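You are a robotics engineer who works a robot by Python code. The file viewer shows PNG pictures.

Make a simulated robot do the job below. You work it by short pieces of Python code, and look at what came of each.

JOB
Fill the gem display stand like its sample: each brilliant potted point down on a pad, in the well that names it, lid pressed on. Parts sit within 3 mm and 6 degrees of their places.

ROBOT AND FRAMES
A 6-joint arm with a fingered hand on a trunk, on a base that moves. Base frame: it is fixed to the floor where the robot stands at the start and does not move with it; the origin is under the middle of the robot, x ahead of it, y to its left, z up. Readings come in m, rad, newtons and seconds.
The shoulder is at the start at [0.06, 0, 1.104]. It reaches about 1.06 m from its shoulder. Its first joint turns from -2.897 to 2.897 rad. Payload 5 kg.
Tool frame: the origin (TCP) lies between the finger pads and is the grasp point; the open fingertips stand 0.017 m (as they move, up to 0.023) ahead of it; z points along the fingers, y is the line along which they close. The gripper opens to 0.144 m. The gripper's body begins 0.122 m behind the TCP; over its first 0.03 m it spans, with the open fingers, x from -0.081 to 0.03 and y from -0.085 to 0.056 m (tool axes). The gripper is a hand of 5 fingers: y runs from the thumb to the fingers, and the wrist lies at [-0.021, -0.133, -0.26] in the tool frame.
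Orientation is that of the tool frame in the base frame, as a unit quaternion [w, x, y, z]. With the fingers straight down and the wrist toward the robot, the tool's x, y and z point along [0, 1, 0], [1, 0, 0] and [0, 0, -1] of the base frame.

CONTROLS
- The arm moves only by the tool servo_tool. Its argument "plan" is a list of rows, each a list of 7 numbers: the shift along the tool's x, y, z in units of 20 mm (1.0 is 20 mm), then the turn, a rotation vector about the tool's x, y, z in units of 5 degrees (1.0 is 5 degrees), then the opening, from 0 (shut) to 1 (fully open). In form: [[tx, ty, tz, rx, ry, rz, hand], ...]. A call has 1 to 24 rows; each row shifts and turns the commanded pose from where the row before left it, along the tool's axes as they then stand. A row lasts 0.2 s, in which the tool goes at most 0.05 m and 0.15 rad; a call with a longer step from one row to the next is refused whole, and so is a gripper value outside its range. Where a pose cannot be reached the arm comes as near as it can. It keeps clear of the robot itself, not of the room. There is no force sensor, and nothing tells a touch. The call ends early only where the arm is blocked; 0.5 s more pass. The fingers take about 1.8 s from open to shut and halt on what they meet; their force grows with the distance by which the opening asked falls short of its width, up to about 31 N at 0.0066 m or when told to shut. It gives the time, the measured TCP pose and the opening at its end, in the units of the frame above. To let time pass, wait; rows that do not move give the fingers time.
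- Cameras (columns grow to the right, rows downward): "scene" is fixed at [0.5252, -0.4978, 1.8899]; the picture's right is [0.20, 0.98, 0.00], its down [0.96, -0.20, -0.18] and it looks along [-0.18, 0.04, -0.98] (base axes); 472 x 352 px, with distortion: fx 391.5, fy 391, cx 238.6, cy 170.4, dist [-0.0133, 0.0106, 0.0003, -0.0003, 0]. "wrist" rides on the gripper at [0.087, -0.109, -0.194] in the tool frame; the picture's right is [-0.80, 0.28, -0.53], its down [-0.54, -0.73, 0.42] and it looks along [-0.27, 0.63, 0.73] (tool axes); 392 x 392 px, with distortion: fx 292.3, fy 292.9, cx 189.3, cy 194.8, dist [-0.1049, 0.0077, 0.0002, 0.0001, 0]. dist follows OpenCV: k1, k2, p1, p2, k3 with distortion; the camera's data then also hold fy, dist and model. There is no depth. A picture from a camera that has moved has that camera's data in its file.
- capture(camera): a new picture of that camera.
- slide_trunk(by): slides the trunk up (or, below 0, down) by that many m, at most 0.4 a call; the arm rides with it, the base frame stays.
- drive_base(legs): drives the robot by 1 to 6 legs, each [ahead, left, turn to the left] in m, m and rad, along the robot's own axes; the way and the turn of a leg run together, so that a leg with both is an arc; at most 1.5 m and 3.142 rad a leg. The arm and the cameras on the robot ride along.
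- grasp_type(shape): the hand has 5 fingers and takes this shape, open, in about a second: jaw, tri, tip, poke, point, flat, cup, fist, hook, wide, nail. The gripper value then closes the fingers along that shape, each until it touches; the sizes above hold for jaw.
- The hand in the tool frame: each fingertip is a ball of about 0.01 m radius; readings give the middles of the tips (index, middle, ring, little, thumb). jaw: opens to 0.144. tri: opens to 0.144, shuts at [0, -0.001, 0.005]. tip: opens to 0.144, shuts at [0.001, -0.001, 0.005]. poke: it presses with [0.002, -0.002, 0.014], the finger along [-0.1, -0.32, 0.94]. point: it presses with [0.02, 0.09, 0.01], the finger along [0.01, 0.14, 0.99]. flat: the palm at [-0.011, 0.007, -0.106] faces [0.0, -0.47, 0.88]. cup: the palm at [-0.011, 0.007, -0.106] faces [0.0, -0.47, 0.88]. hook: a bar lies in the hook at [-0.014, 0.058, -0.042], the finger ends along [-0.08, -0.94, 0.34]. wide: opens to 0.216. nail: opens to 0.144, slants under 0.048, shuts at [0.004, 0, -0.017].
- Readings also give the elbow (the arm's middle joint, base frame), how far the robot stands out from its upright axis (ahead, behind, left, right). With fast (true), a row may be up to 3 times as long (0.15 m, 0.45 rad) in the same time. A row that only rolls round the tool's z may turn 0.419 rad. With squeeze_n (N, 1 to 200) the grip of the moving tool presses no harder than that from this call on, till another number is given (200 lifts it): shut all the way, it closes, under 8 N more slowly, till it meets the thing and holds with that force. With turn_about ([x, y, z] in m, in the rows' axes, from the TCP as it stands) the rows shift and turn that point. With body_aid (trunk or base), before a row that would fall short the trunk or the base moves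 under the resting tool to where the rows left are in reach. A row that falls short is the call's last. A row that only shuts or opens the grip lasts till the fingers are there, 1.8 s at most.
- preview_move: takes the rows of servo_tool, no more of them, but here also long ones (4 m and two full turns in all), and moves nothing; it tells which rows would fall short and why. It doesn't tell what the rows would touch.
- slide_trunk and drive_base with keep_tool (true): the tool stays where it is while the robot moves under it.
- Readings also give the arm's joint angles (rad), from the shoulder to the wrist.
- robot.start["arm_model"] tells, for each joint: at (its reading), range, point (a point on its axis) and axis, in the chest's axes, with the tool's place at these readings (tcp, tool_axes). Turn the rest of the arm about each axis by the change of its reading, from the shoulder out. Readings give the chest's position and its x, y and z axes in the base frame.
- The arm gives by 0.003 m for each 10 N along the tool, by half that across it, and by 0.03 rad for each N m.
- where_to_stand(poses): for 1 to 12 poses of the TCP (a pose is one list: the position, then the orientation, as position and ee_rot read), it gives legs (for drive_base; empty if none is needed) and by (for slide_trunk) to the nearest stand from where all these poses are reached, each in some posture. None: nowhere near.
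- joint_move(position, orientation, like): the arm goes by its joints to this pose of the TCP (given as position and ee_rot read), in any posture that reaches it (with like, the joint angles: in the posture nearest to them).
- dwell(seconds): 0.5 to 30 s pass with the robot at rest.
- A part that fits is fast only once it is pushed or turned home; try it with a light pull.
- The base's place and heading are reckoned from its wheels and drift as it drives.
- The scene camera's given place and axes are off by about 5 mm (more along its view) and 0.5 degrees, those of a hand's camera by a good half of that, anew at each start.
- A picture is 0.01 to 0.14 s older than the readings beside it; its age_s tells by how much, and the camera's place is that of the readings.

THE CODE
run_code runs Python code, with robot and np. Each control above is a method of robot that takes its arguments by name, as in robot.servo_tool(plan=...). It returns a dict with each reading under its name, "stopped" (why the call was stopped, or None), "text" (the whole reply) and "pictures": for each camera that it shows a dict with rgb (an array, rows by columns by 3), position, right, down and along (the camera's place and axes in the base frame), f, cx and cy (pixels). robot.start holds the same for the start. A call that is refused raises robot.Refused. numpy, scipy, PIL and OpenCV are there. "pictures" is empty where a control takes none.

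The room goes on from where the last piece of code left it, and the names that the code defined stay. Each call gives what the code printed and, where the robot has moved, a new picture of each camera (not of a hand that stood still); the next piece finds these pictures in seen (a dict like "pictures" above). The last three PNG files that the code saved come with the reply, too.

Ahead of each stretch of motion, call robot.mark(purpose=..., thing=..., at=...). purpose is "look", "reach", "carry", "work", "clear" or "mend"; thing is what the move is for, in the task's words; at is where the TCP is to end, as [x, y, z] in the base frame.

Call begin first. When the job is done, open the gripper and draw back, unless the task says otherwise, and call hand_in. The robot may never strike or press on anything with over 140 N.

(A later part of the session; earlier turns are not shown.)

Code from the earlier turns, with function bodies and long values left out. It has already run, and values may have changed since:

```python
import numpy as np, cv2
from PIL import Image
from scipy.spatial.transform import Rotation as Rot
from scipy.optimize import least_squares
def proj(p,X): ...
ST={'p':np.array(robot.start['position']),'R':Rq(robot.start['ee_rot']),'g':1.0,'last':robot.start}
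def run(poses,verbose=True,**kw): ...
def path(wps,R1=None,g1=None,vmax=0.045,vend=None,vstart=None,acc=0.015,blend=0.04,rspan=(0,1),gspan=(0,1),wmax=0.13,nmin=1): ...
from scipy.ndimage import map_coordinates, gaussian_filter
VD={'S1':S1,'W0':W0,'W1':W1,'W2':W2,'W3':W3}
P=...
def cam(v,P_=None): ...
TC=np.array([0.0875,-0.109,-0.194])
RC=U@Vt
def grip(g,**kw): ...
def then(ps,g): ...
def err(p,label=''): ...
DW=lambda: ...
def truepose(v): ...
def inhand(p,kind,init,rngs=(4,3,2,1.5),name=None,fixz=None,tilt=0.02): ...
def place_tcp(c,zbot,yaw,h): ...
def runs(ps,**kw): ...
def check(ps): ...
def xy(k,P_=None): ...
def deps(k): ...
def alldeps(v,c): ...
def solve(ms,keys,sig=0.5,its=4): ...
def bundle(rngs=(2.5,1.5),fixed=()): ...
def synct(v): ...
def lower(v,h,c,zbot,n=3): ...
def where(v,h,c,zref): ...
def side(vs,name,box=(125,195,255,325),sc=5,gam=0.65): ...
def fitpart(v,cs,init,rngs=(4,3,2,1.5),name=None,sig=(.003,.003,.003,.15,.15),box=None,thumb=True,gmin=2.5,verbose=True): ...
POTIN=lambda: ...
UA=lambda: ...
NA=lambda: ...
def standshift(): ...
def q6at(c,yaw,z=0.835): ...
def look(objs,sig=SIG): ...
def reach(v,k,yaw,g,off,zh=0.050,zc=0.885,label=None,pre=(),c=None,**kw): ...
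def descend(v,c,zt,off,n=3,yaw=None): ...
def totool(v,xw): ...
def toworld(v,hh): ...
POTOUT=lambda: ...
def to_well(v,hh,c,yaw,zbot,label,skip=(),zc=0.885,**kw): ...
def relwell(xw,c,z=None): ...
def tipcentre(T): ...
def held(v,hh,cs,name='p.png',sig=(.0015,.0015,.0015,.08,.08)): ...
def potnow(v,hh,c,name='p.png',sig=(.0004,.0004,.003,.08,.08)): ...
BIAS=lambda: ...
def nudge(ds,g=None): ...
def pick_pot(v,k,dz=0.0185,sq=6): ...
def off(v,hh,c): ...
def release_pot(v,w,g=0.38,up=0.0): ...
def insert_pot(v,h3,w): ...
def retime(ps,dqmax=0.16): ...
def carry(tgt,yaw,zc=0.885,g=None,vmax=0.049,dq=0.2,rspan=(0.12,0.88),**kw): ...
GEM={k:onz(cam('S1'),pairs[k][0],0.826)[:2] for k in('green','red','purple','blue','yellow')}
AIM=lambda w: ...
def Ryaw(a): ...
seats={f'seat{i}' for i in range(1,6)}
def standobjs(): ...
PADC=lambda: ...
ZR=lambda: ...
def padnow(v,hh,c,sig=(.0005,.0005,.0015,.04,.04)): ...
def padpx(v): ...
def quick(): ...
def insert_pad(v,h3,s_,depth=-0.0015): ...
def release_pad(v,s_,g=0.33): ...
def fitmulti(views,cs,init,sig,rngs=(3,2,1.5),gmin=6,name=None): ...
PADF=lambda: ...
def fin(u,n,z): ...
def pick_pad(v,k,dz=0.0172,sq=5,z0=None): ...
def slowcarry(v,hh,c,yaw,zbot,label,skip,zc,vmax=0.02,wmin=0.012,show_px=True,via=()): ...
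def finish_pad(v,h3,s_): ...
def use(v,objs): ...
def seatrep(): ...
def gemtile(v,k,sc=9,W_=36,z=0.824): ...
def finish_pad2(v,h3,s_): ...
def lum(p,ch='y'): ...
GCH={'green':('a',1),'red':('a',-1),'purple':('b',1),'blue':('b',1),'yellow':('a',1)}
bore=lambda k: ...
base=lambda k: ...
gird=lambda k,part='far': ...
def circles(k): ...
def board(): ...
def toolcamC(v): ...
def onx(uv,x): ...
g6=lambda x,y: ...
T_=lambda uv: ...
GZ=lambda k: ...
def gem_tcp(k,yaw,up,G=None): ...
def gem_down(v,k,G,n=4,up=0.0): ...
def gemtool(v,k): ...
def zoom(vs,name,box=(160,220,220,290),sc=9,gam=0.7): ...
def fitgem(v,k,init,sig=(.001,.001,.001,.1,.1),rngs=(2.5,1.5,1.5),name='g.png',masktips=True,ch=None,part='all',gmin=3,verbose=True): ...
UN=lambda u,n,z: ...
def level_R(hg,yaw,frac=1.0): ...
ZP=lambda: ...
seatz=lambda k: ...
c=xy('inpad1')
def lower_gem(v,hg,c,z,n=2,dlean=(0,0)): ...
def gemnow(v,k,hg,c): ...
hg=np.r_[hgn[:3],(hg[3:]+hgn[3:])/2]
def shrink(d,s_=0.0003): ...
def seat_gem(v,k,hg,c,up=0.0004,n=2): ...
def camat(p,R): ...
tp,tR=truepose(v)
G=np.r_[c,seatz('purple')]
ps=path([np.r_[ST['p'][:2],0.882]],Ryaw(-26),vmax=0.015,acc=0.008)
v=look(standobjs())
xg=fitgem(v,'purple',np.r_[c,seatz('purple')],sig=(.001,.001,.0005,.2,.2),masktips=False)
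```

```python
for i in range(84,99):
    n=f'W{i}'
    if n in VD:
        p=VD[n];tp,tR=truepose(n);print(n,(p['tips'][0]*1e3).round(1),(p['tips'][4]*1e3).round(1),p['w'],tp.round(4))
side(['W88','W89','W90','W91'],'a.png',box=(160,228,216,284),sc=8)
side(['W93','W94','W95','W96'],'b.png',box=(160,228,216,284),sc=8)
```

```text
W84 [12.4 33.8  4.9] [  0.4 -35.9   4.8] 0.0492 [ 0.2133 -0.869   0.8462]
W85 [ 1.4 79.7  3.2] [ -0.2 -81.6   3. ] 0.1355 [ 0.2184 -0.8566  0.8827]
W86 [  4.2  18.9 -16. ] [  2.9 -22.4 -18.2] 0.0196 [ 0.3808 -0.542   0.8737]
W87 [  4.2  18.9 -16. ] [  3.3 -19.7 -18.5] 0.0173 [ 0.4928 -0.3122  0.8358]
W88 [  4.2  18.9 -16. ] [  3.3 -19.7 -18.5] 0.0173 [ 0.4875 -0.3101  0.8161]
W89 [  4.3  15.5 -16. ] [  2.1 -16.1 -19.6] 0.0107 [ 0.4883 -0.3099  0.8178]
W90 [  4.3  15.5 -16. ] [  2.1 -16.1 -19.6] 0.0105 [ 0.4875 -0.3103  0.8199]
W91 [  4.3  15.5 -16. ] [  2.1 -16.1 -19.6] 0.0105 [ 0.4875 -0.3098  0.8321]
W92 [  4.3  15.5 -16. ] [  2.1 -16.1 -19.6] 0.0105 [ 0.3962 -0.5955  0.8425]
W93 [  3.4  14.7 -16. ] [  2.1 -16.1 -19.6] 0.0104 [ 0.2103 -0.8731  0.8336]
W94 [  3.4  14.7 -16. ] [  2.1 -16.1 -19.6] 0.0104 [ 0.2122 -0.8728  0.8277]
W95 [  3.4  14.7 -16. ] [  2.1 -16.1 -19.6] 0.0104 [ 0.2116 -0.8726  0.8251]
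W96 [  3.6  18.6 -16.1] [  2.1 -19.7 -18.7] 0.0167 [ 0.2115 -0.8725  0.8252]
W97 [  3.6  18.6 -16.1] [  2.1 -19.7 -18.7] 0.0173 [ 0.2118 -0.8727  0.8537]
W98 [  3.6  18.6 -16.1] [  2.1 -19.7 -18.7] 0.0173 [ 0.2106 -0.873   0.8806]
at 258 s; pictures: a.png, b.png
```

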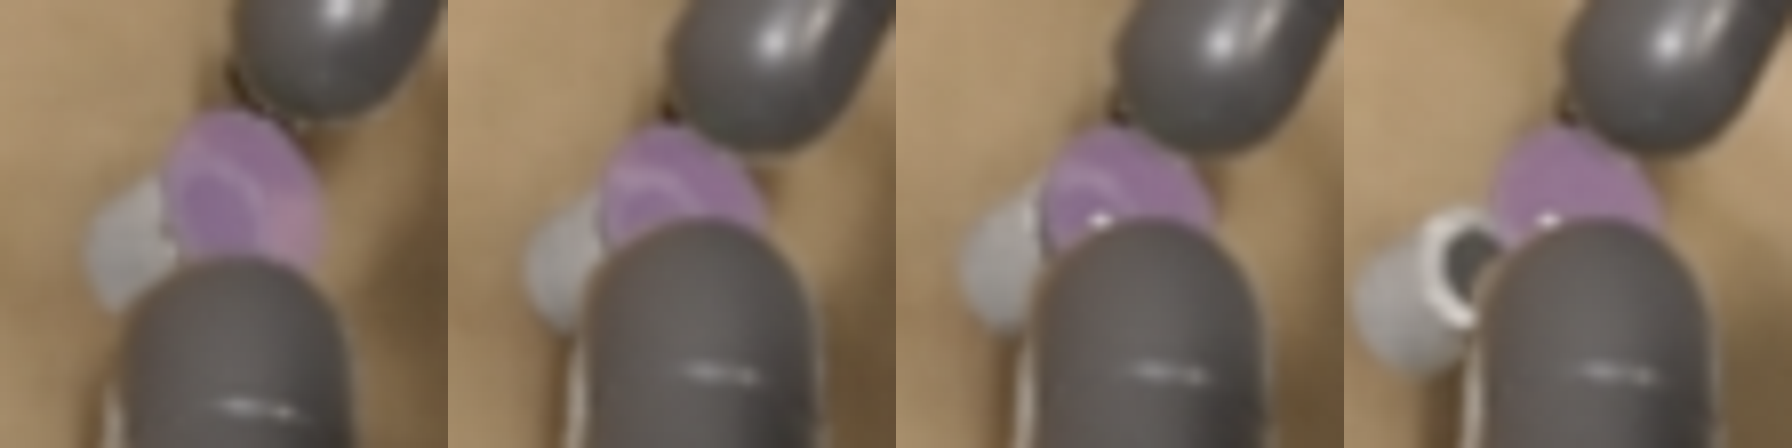

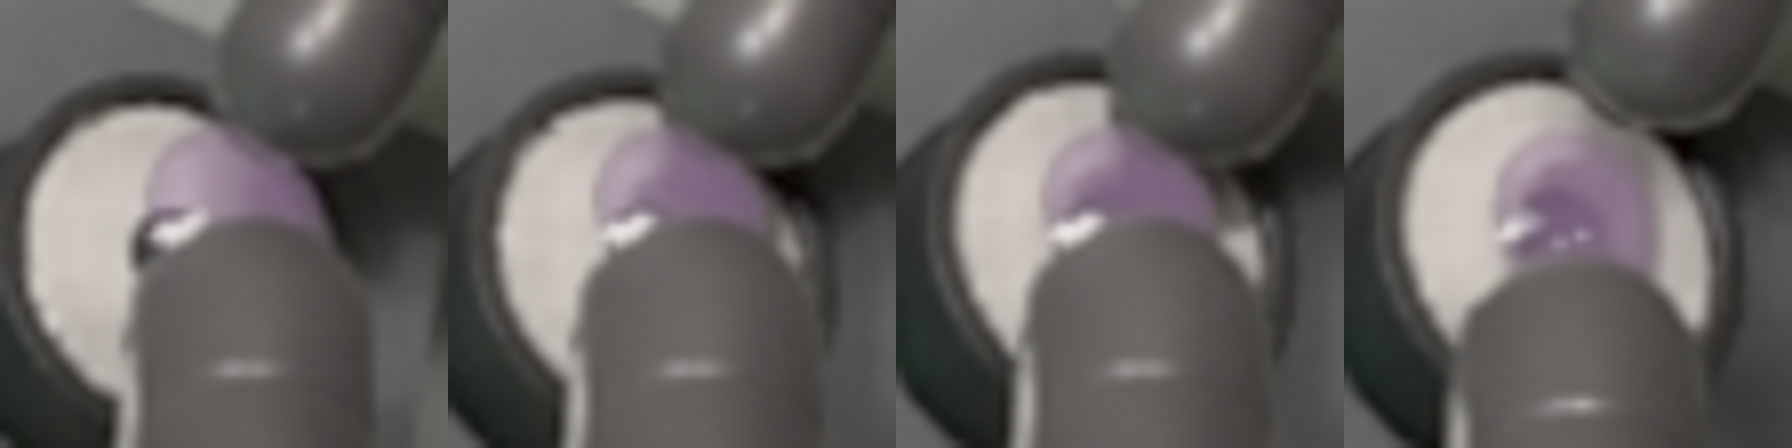

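```python
def gemedges(v,k,x,rng,masktips=True,ch=None,gmin=3):
    p=VD[v];C=cam(v);ch=ch or GCH[k];L=lum(p,ch[0]);tp,tR=truepose(v);R_=x[5] if len(x)>5 else P[k+'R']
    pts=lambda ang:x[:3]+np.c_[R_*np.cos(ang),R_*np.sin(ang),0*ang]@Rot.from_rotvec([x[3],x[4],0]).as_matrix().T
    ang=np.linspace(0,2*np.pi,60,endpoint=False);uv=proj(C,pts(ang));tg=proj(C,pts(ang+1e-3))-uv
    nr=np.c_[tg[:,1],-tg[:,0]];nr/=np.linalg.norm(nr,axis=1)[:,None];nr*=np.sign(((uv-uv.mean(0))*nr).sum(1))[:,None];ok=np.ones(60,bool)
    if masktips:
        th=proj(C,tp+tR@p['tips'][4]);ix=proj(C,tp+tR@p['tips'][0]);rt=0.0108*292/np.linalg.norm(tp+tR@p['tips'][4]-C['position'])+2
        ok&=(np.linalg.norm(uv-th,axis=1)>rt)&~((uv[:,1]>th[1])&(np.abs(uv[:,0]-th[0])<rt))&(np.linalg.norm(uv-ix,axis=1)>13.3)
    ts=np.arange(-rng-.5,rng+.51,0.1);sp=uv[:,None,:]+ts[None,:,None]*nr[:,None,:]
    I=map_coordinates(L,[sp[...,1],sp[...,0]],order=3);G=(I[:,10:]-I[:,:-10])*ch[1];tm=ts[5:-5];j=G.argmax(1);ok&=(j>0)&(j<len(tm)-1)&(G.max(1)>gmin)
    return ang[ok],(uv+tm[j][:,None]*nr)[ok],nr[ok]
def fitgems(vs,k,init,sig=(.001,.001,.001,.2,.2,.0002),ch=None):
    x=np.r_[np.r_[init,0,0][:5],P[k+'R']];x0=x.copy()
    pts=lambda x,ang:x[:3]+np.c_[x[5]*np.cos(ang),x[5]*np.sin(ang),0*ang]@Rot.from_rotvec([x[3],x[4],0]).as_matrix().T
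    for rng in (2.5,1.5,1.5):
        E=[(cam(v),)+gemedges(v,k,x,rng,ch=ch) for v in vs]
        so=least_squares(lambda x:np.concatenate([((proj(C,pts(x,a))-u)*n).sum(1)/0.4 for C,a,u,n in E]+[(x-x0)/sig]),x,loss='soft_l1',x_scale=[.001,.001,.001,.03,.03,.001]);x=so.x
    sd=np.sqrt(np.diag(np.linalg.inv(so.jac.T@so.jac)));ax=np.array([x[4],-x[3],0])
    print(vs,k,x[:3].round(4),'R',round(x[5]*1e3,2),'leans u,n',np.degrees([ax@UA(),ax@NA()]).round(1),'sd',np.degrees(sd[3:5]).round(1),(sd[:3]*1e3).round(2),'n',[len(e[1]) for e in E]);return x
xs=fitgems(['W96','W97','W98'],'purple',np.r_[c,seatz('purple')]);relwell(xs[:5],c,seatz('purple'))
fitgems(['W87','W88'],'purple',np.r_[xy('purple'),GZ('purple')]);
for w in ('W87','W88','W89','W90','W91'): fitgems([w],'purple',np.r_[xy('purple'),GZ('purple')+{'W90':.002,'W91':.014}.get(w,0)],sig=(.001,.001,.0003,.2,.2,.0001))
def Rlean(yaw,lu,ln):
    a_=np.radians(lu)*UA()+np.radians(ln)*NA();return Rot.from_rotvec(np.cross([0,0,1.],a_)).as_matrix()@Ryaw(yaw)
synct(v)
Rg=Rlean(-26,-9.5,0);GP2=np.array([0.0034,-0.0002,-0.0098])
t=xs[:3]+[0,0,0.010]-Rg@GP2
ps=path([t],Rg,vmax=0.015,acc=0.008,rspan=(0,0.8));print(len(ps),t,check(ps))
robot.mark(purpose='mend',thing='amethyst brilliant that leans on its pad',at=list(t-[0,0,0.010]))
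r=run(ps);v=look(standobjs())
side([v],'a.png',box=(140,215,230,305),sc=9)
```

```text
['W96', 'W97', 'W98'] purple [ 0.2117 -0.8705  0.8354] R 8.94 leans u,n [-7.1 -1.3] sd [1.1 1. ] [0.26 0.41 0.77] n [41, 36, 60]
   rel place u,n,z mm [ 0.5 -0.3  0.8] top leans to u,n deg [-7.1 -1.3]
['W87', 'W88'] purple [ 0.4889 -0.3063  0.8284] R 9.2 leans u,n [-0.7  0.3] sd [1.2 1. ] [0.31 0.46 0.68] n [34, 40]
['W87'] purple [ 0.4889 -0.3065  0.8281] R 9.3 leans u,n [-2.1  1.4] sd [2.1 1.8] [0.17 0.24 0.29] n [33]
['W88'] purple [ 0.4891 -0.3065  0.8281] R 9.27 leans u,n [-0.8  0.1] sd [1.2 1.6] [0.19 0.21 0.29] n [38]
['W89'] purple [ 0.489  -0.3064  0.8281] R 9.3 leans u,n [ 3.9 -0.2] sd [1.4 2.8] [0.22 0.22 0.29] n [26]
['W90'] purple [ 0.488  -0.3066  0.8301] R 9.3 leans u,n [ 6.4 -3.5] sd [1.7 3.1] [0.23 0.22 0.29] n [26]
['W91'] purple [ 0.4881 -0.3062  0.842 ] R 9.32 leans u,n [ 6.4 -2.7] sd [1.6 3. ] [0.23 0.22 0.29] n [26]
5 every row is in reach | min q6 1.43 max dq [0.01 0.05 0.   0.05 0.01 0.05 0.  ]
5 [ 0.21162117 -0.87238054  0.83516734] True
t 259.7 n 5 pos [0.2119, -0.8717, 0.8364] err mm [0.3 0.7 1.2] rot deg [-0.18 -0.19  0.21] w 0.0173 stop None
W99 rms 0.2 n 200 true [ 0.2125 -0.8725  0.8355] | camread-true [-0.8 -0.2 -0.4] read-true [-0.6  0.8  0.9] | tilt [ 8.76 -3.73  0.62] yaw -26.4 camread rot [-0.01  0.04  0.01]
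at 260 s; pictures: scene, wrist, a.png
```

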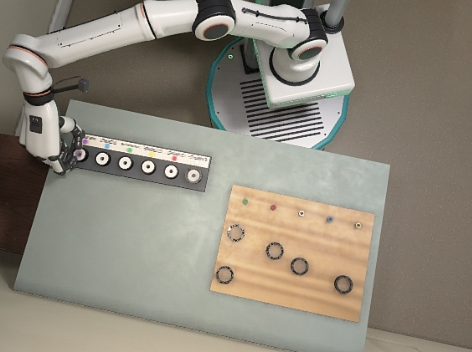

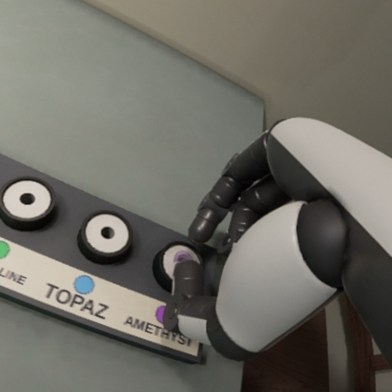

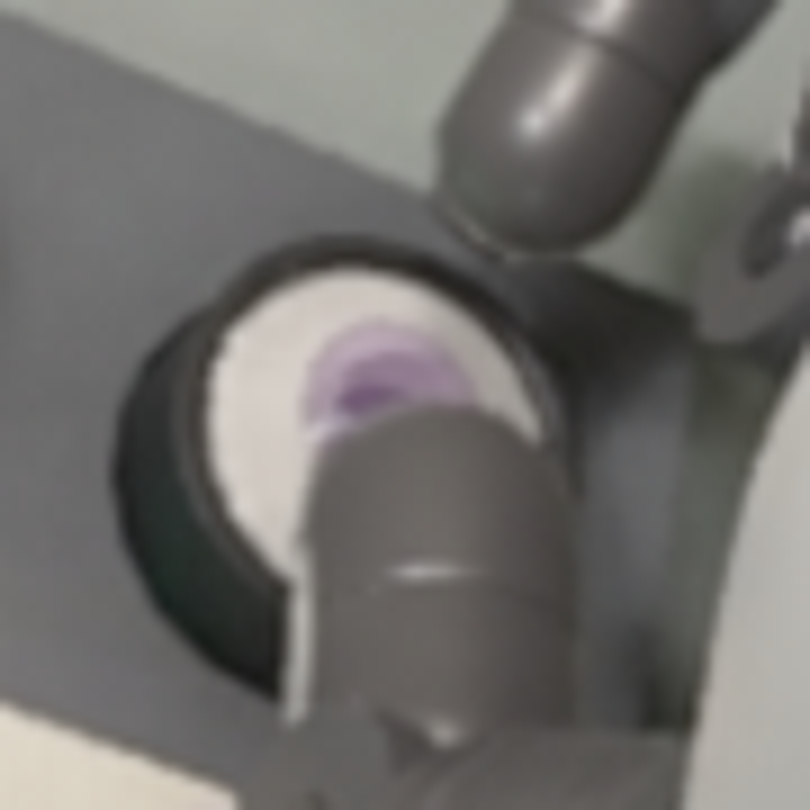

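```python
def lum(p,ch='y'):
    key='L'+ch
    if key not in p:
        a=p['rgbf']
        if ch=='y': L=a@np.array([.3,.59,.11])
        elif ch=='c': L=a.max(2)-a.min(2)
        elif ch=='m': L=a@np.array([.3,-1,.7])*1.5
        elif ch=='G': L=a[...,1]
        elif ch=='B': L=a@np.array([-.5,-.5,1])*1.5
        elif ch=='r': L=a@np.array([1,-.5,-.5])*1.5
        else:
            lab=cv2.cvtColor((a/255).astype(np.float32),cv2.COLOR_RGB2Lab);L=lab[...,1 if ch=='a' else 2]*2.5
        p[key]=L.astype(np.float32)
    return p[key]
for ch in (('b',1),('a',-1),('m',-1),('G',1),('y',1)):
    print(ch)
    for w in (['W98'],['W96'],['W96','W97','W98','W99']): fitgems(w,'purple',np.r_[c,seatz('purple')],sig=(.001,.001,.0003,.2,.2,.001),ch=ch)
    fitgems(['W87','W88'],'purple',np.r_[xy('purple'),GZ('purple')],sig=(.001,.001,.0003,.2,.2,.001),ch=ch)
ims=[]
for ch,lo,hi in (('m',-10,70),('G',60,230)):
    L=lum(VD['W98'],ch)[255:295,135:175];ims.append(cv2.resize(np.clip((L-lo)/(hi-lo)*255,0,255).astype(np.uint8),None,fx=20,fy=20,interpolation=cv2.INTER_NEAREST))
Image.fromarray(np.hstack(ims)).save('a.png')
```

```text
('b', 1)
['W98'] purple [ 0.212  -0.8711  0.8346] R 9.01 leans u,n [-9.   1.2] sd [1.3 1.3] [0.12 0.18 0.29] n [60]
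['W96'] purple [ 0.2121 -0.8707  0.8346] R 8.81 leans u,n [-4.9 -3.8] sd [2.8 2.2] [0.27 0.18 0.3 ] n [41]
['W96', 'W97', 'W98', 'W99'] purple [ 0.2119 -0.8708  0.8348] R 8.95 leans u,n [-6.3 -1.5] sd [1.  0.9] [0.13 0.19 0.34] n [41, 36, 60, 33]
['W87', 'W88'] purple [ 0.489  -0.3064  0.8281] R 9.19 leans u,n [-0.4  0.2] sd [1.3 1.1] [0.16 0.21 0.29] n [34, 40]
('a', -1)
['W98'] purple [ 0.212  -0.8712  0.8346] R 9.09 leans u,n [-8.7  1.3] sd [1.3 1.3] [0.12 0.18 0.29] n [60]
['W96'] purple [ 0.212  -0.8707  0.8346] R 8.8 leans u,n [-4.7 -3.9] sd [3.1 2.5] [0.3  0.18 0.3 ] n [40]
['W96', 'W97', 'W98', 'W99'] purple [ 0.2119 -0.8708  0.8347] R 9.02 leans u,n [-6.2 -0.5] sd [1.  0.9] [0.12 0.18 0.33] n [40, 32, 60, 32]
['W87', 'W88'] purple [ 0.4888 -0.3064  0.8279] R 9.04 leans u,n [-1.7  0.6] sd [1.5 1.1] [0.18 0.23 0.33] n [34, 40]
('m', -1)
['W98'] purple [ 0.2119 -0.871   0.8346] R 8.98 leans u,n [-7.1 -1.1] sd [1.4 1.4] [0.12 0.18 0.29] n [60]
['W96'] purple [ 0.2119 -0.8708  0.8346] R 8.93 leans u,n [-5.5 -3.3] sd [2.8 2.1] [0.27 0.18 0.3 ] n [41]
['W96', 'W97', 'W98', 'W99'] purple [ 0.2119 -0.8708  0.8347] R 8.96 leans u,n [-5.4 -2.3] sd [1.  0.9] [0.12 0.17 0.31] n [41, 36, 60, 33]
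['W87', 'W88'] purple [ 0.489  -0.3064  0.8281] R 9.17 leans u,n [-1.   0.7] sd [1.2 1. ] [0.16 0.2  0.28] n [34, 40]
('G', 1)
['W98'] purple [ 0.2114 -0.871   0.8346] R 9.92 leans u,n [-9.8  1. ] sd [1.1 1.2] [0.12 0.18 0.3 ] n [60]
['W96'] purple [ 0.2121 -0.871   0.8346] R 9.26 leans u,n [-2.2 -2.3] sd [2.7 2.2] [0.26 0.18 0.29] n [35]
['W96', 'W97', 'W98', 'W99'] purple [ 0.2114 -0.8709  0.8346] R 9.87 leans u,n [-8.9 -0.2] sd [0.8 0.8] [0.11 0.16 0.29] n [32, 34, 60, 31]
['W87', 'W88'] purple [ 0.488  -0.3066  0.828 ] R 10.44 leans u,n [-4.5  1.1] sd [2.6 3.8] [0.51 0.58 0.3 ] n [32, 17]
('y', 1)
['W98'] purple [ 0.2114 -0.871   0.8346] R 9.94 leans u,n [-9.8  1.1] sd [1.1 1.2] [0.12 0.18 0.3 ] n [60]
['W96'] purple [ 0.212  -0.871   0.8346] R 9.29 leans u,n [-2.2 -2.2] sd [2.8 2.4] [0.26 0.18 0.29] n [34]
['W96', 'W97', 'W98', 'W99'] purple [ 0.2114 -0.8709  0.8346] R 9.89 leans u,n [-8.9 -0.2] sd [0.8 0.8] [0.11 0.16 0.29] n [32, 34, 60, 31]
['W87', 'W88'] purple [ 0.4884 -0.3063  0.828 ] R 9.95 leans u,n [-2.9 -1.6] sd [3.1 4.5] [0.47 0.6  0.29] n [30, 15]
at 260 s; pictures: a.png
```

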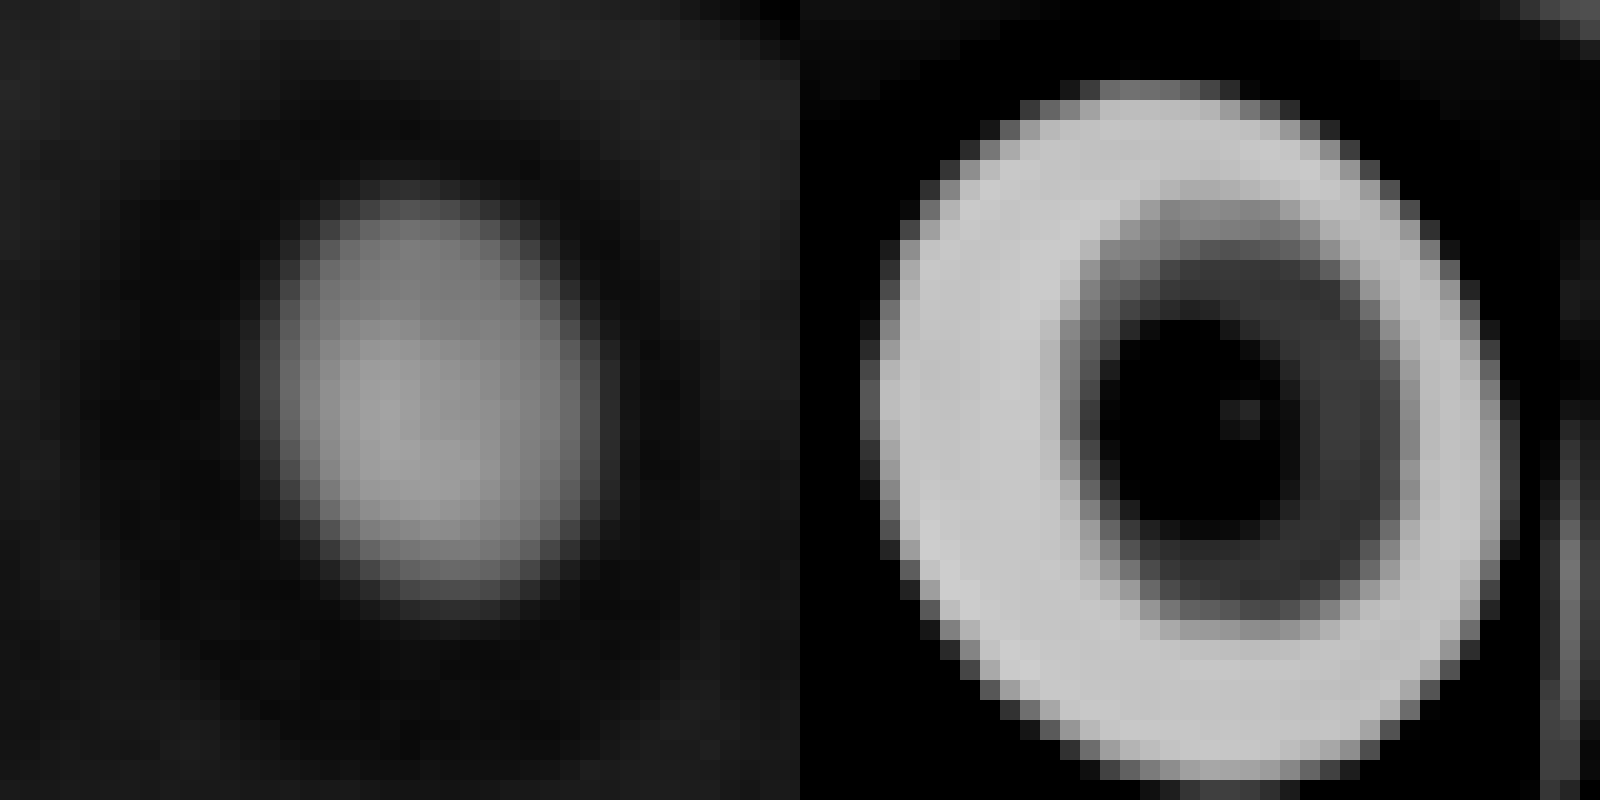

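```python
GCH['purple']=('m',-1);P['purpleR']=0.00905
xs=fitgems(['W96','W97','W98','W99'],'purple',np.r_[c,seatz('purple')],sig=(.001,.001,.0003,.2,.2,.0001));relwell(xs[:5],c,seatz('purple'))
synct(v)
Rg=Rlean(-26,-7.0,0);t=xs[:3]-Rg@GP2
p0=ST['p'].copy();d=t-p0;rv=Rot.from_matrix(Rg@ST['R'].T).as_rotvec();R0=ST['R'].copy()
ps=[(p0+np.r_[d[:2]*a,d[2]*s],Rot.from_rotvec(rv*a).as_matrix()@R0,ST['g']) for a,s in ((.5,.25),(1,.65),(1,.92),(1,1))]
r=run(ps);v=look(standobjs())
tp,tR=truepose(v);print('gem in tool',(tR.T@(xs[:3]-tp)*1e3).round(1),r['fingertips'])
xg=fitgem(v,'purple',xs[:5],sig=(.001,.001,.0003,.2,.2));relwell(xg,c,seatz('purple'))
```

```text
['W96', 'W97', 'W98', 'W99'] purple [ 0.2119 -0.8709  0.8345] R 9.0 leans u,n [-5.5 -2. ] sd [0.9 0.9] [0.12 0.17 0.31] n [41, 36, 60, 32]
   rel place u,n,z mm [0.2 0.1 0.1] top leans to u,n deg [-5.5 -2. ]
t 260.6 n 4 pos [0.2114, -0.8731, 0.8249] err mm [-0.3  0.1  0.5] rot deg [0.   0.12 0.28] w 0.0173 stop None
W100 rms 0.19 n 197 true [ 0.2114 -0.8728  0.8254] | camread-true [-0.8  0.5 -0. ] read-true [-0.  -0.3 -0.5] | tilt [ 6.61 -2.7   0.47] yaw -26.23 camread rot [ 0.03  0.02 -0.04]
gem in tool [ 3.1  0.1 -8.8] [[0.0036, 0.0186, -0.0161], [-0.0133, -0.0057, -0.0675], [-0.0358, -0.011, -0.0794], [-0.0519, -0.0119, -0.0876], [0.0021, -0.0197, -0.0187]]
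W100 purple [ 0.2119 -0.8709  0.8345] leans u,n [-7.1 -2.6] sd [0.9 1.8] n 40 rms 0.15 | in tool [ 3.   0.1 -8.8]
   rel place u,n,z mm [ 0.2 -0.   0.1] top leans to u,n deg [-7.1 -2.6]
at 261 s; pictures: scene, wrist, g.png
```

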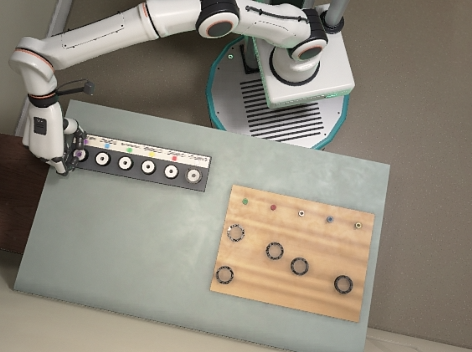

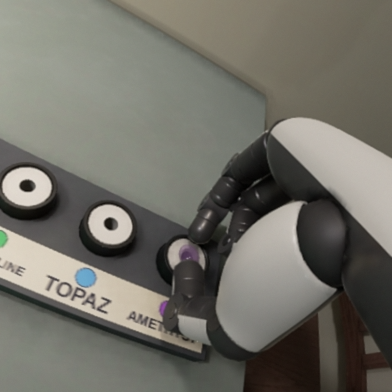

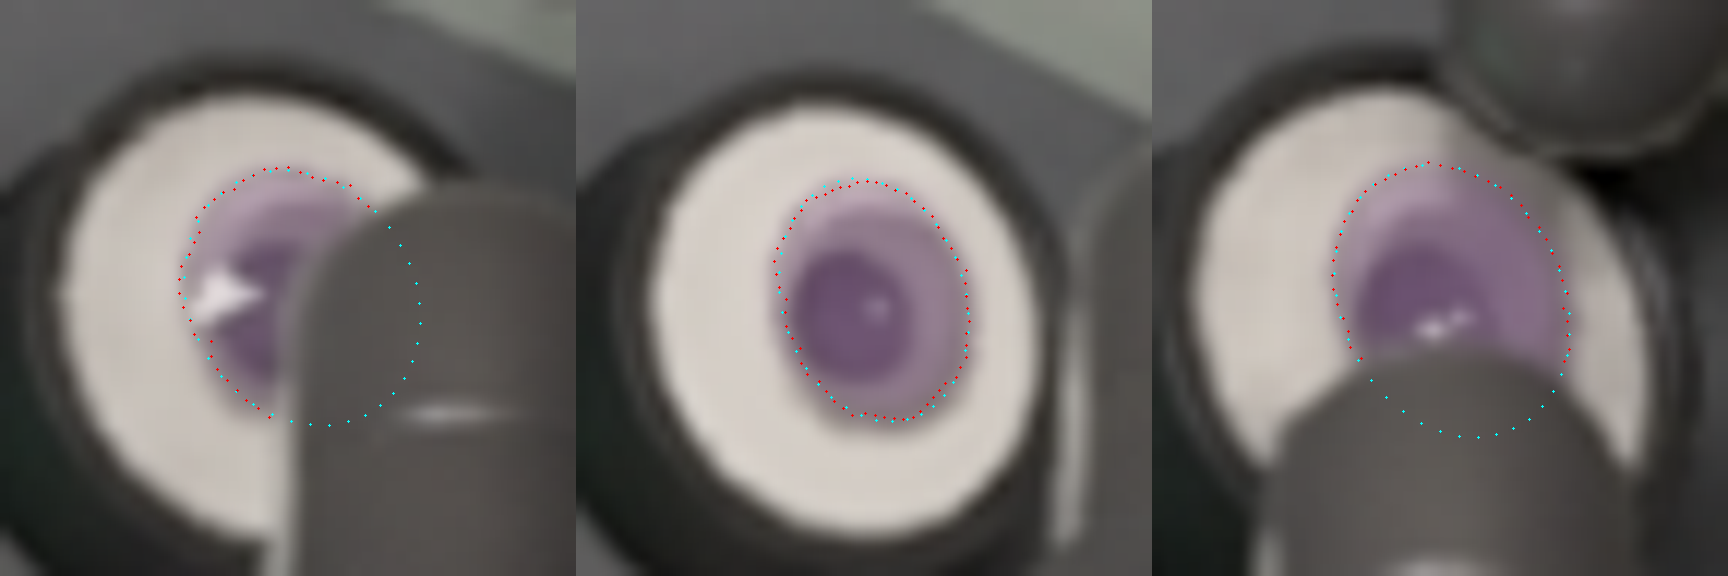

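```python
synct(v)
r=run(grip(0)+grip(0),squeeze_n=2);v=look(standobjs());print(r['fingertips'][0],r['fingertips'][4])
xg=fitgem(v,'purple',xs[:5],sig=(.001,.001,.0005,.2,.2));relwell(xg,c,seatz('purple'))
for w in ('W95','W94','W93'): 
    x_=fitgem(w,'purple',toworld(w,hg),sig=(.001,.001,.0003,.2,.2),name='x.png');relwell(x_,c,seatz('purple'))
side(['W95','W96','W100',v],'b.png',box=(160,228,216,284),sc=8)
```

```text
t 261.8 n 2 pos [0.2114, -0.8731, 0.8249] err mm [-0.  -0.3 -0.5] rot deg [-0.12  0.18  0.05] w 0.0077 stop None
W101 rms 0.19 n 199 true [ 0.2115 -0.8728  0.8254] | camread-true [-0.8  0.6 -0. ] read-true [-0.1 -0.3 -0.5] | tilt [ 6.61 -2.69  0.47] yaw -26.25 camread rot [ 0.03  0.03 -0.03]
[0.0045, 0.0144, -0.0147] [0.0024, -0.0167, -0.0182]
W101 purple [ 0.2119 -0.8698  0.8344] leans u,n [2.6 0.7] sd [1.3 3.6] n 26 rms 0.23 | in tool [ 3.9 -0.4 -8.7]
   rel place u,n,z mm [ 1.2 -0.4  0.1] top leans to u,n deg [2.6 0.7]
W95 purple [ 0.2124 -0.8707  0.8351] leans u,n [1.1 1.8] sd [1.4 3.7] n 24 rms 0.17 | in tool [ 3.5  0.2 -9.6]
   rel place u,n,z mm [0.5 0.4 0.8] top leans to u,n deg [1.1 1.8]
W94 purple [ 0.2128 -0.8708  0.8377] leans u,n [-0.6 -2.8] sd [1.5 4.3] n 23 rms 0.15 | in tool [ 3.5  0.  -9.6]
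   rel place u,n,z mm [0.6 0.8 3.3] top leans to u,n deg [-0.6 -2.8]
W93 purple [ 0.2111 -0.871   0.8436] leans u,n [ 4.8 -0.7] sd [1.6 4.6] n 23 rms 0.17 | in tool [ 3.6  0.1 -9.6]
   rel place u,n,z mm [-0.2 -0.7  9.2] top leans to u,n deg [ 4.8 -0.7]
at 262 s; pictures: scene, wrist, g.png, x.png, b.png
```

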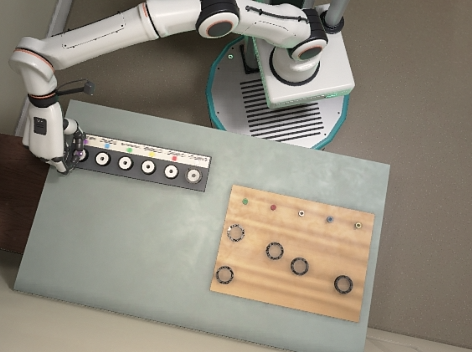

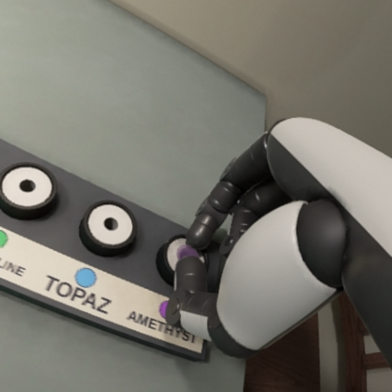

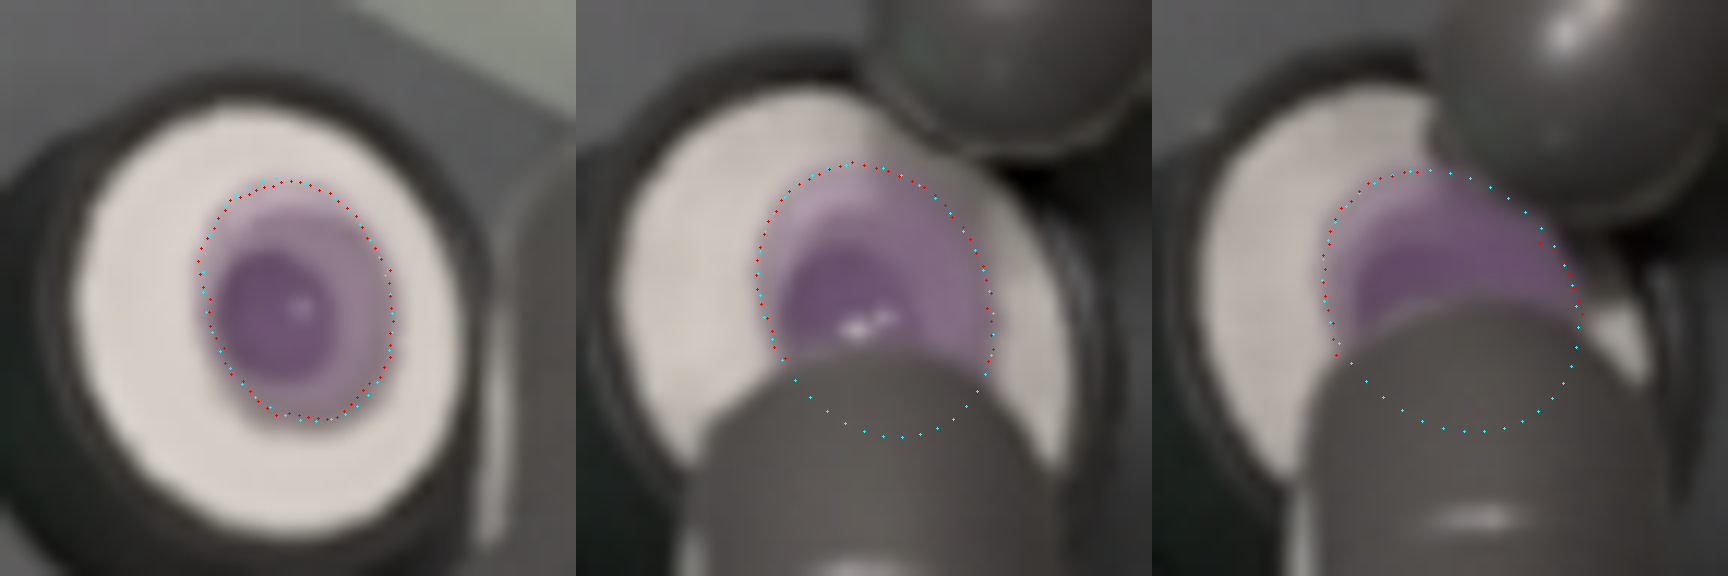

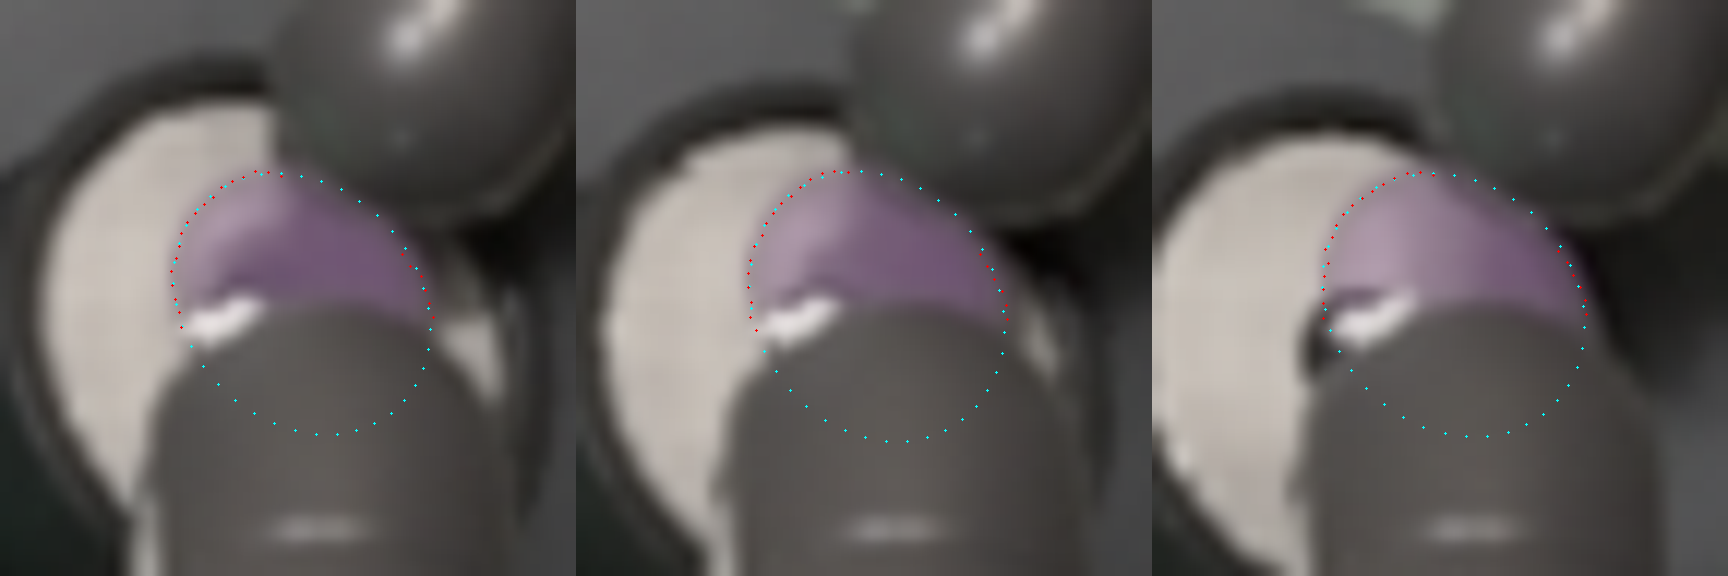

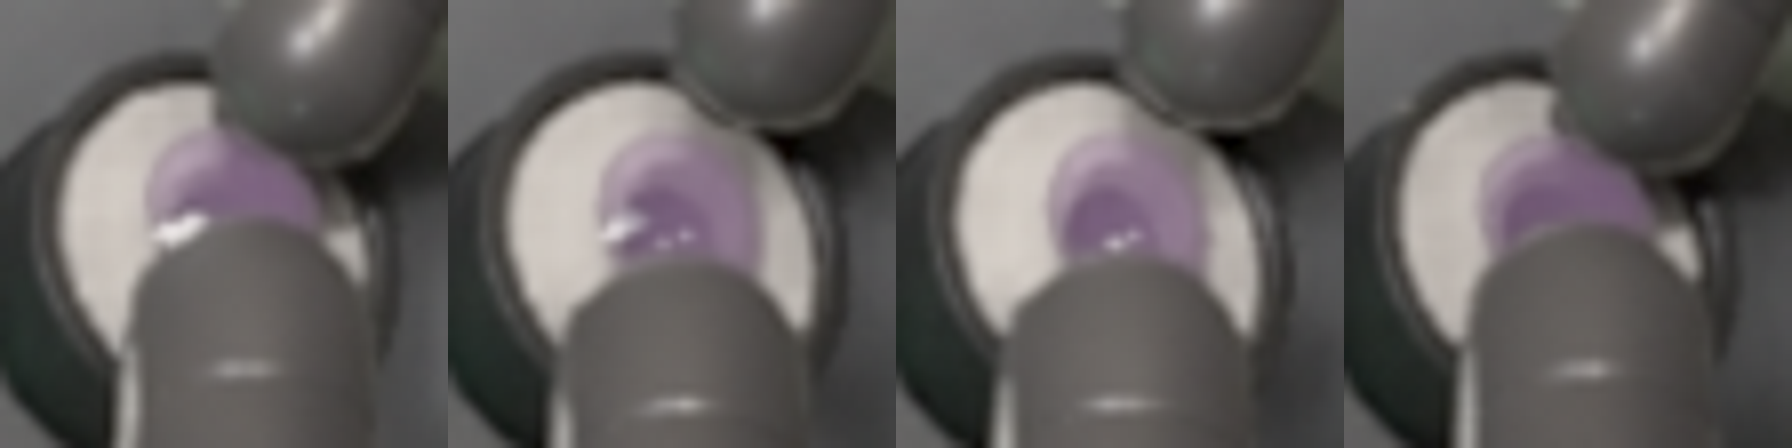

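```python
box=(150,228,216,294)
def dif(a,b,box,name,sc=12):
    x0,y0,x1,y1=box;A=lum(VD[a])[y0:y1,x0:x1];B=lum(VD[b])[y0:y1,x0:x1]
    ims=[A,B,128+(B-A)*2]
    Image.fromarray(np.hstack([cv2.resize(np.clip(i,0,255).astype(np.uint8),None,fx=sc,fy=sc,interpolation=cv2.INTER_CUBIC) for i in ims])).save(name)
dif('W100','W101',box,'a.png',9)
for w in ('W100','W101'):
    print(w);L=lum(VD[w])
    for y in (250,254,258): print(y,L[y,156:190].round(0).astype(int))
print([ (k,P[k]) for k in P if 'pad' in k and not k.endswith(('_x','_y'))])
```

```text
W100
250 [ 64  58  40  24  22  24  23  25  33  35  33  49 107 165 178 180 181 182
 185 185 184 183 176 144 127 125 118 107  94  89  89  89  90  90]
254 [ 47  22  16  19  20  20  19  24  39  33  37  83 146 173 177 178 179 182
 184 183 180 176 155 118 109  91  66  62  66  66  66  68  69  71]
258 [ 30  16  15  17  18  18  18  21  32  40  33  67 132 172 181 182 184 186
 188 186 183 180 171 141 101  76  67  66  68  77 115 143 111  89]
W101
250 [ 59  54  38  23  20  20  20  22  31  30  34  80 140 150 152 154 157 161
 165 166 157 124 119 113  99  86  78  76  74  74  74  71  68  67]
254 [ 40  18  14  17  17  17  16  21  34  28  50 109 156 161 160 160 160 163
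 165 161 139 113  94  86  65  58  60  60  60  60  61  64  64  65]
258 [ 28  14  13  15  15  16  16  20  34  30  34  88 154 163 158 157 157 158
 159 159 155 132  98  83  67  66  66  60  56  54  54  53  52  52]
[('padR', 0.01617166294974482), ('padH', 0.014134521956553169), ('padZ', 0.011905443154325788)]
at 262 s; pictures: a.png
```

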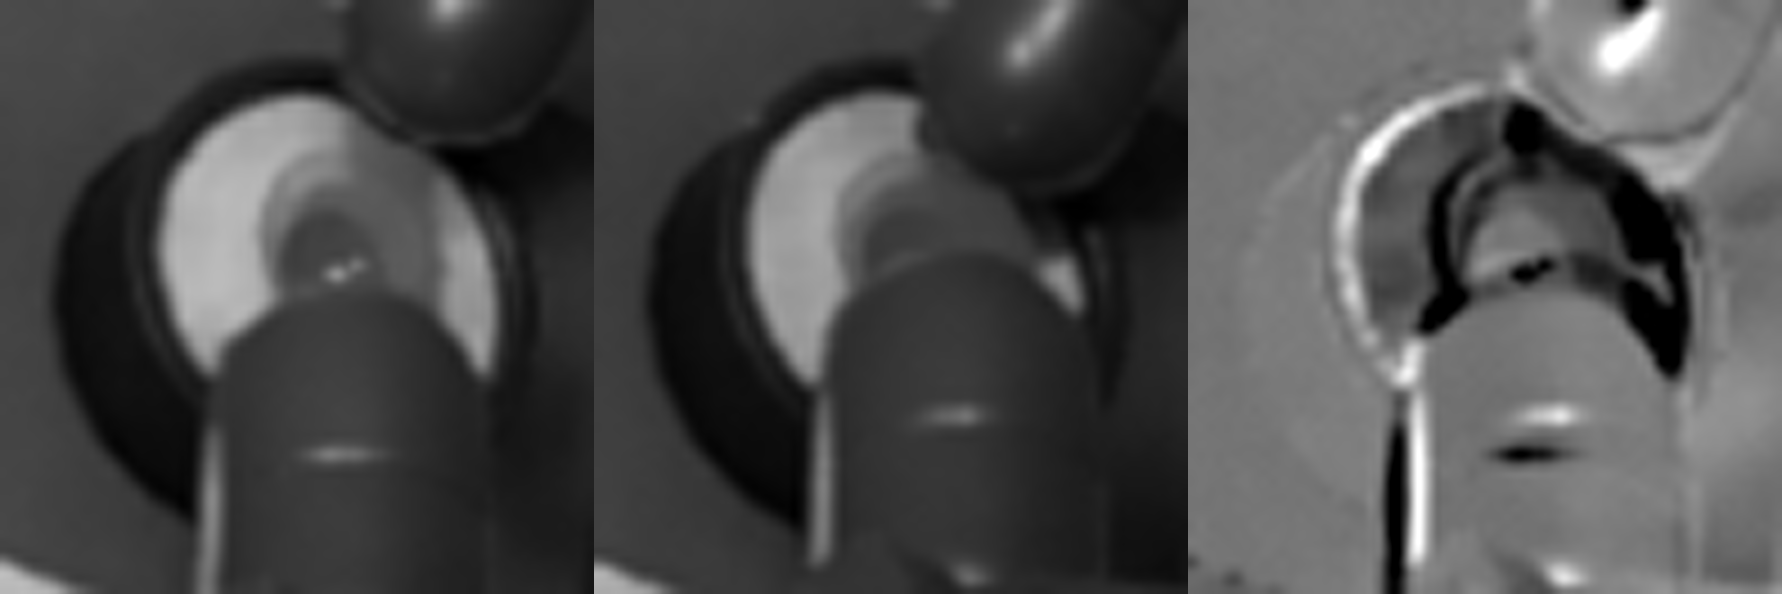

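```python
r=run(grip(0.115));v=look(standobjs());print(r['fingertips'][0],r['fingertips'][4])
xg=fitgem(v,'purple',xg,sig=(.001,.001,.0003,.2,.2));relwell(xg,c,seatz('purple'))
xg=fitgem(v,'purple',np.r_[xg[:2],seatz('purple')],sig=(.001,.001,.0003,.2,.2),name='x.png');relwell(xg,c,seatz('purple'))
dif('W100',v,box,'a.png',9)
```

```text
t 263.1 n 1 pos [0.2114, -0.8731, 0.825] err mm [-0.  -0.3 -0.4] rot deg [0.04 0.15 0.05] w 0.0171 stop None
W102 rms 0.2 n 196 true [ 0.2114 -0.8728  0.8256] | camread-true [-0.8  0.6 -0.1] read-true [-0.  -0.3 -0.6] | tilt [ 6.61 -2.68  0.46] yaw -26.24 camread rot [ 0.03  0.02 -0.04]
[0.0039, 0.0189, -0.0156] [0.0043, -0.0204, -0.0177]
W102 purple [ 0.2119 -0.8699  0.8344] leans u,n [-0.6 -1.4] sd [1.1 2.2] n 41 rms 0.18 | in tool [ 3.9 -0.4 -8.5]
   rel place u,n,z mm [ 1.2 -0.4  0.1] top leans to u,n deg [-0.6 -1.4]
W102 purple [ 0.2119 -0.8699  0.8344] leans u,n [-0.7 -1.5] sd [1.1 2.2] n 41 rms 0.18 | in tool [ 3.9 -0.3 -8.4]
   rel place u,n,z mm [ 1.2 -0.3 -0. ] top leans to u,n deg [-0.7 -1.5]
at 263 s; pictures: scene, wrist, g.png, x.png, a.png
```

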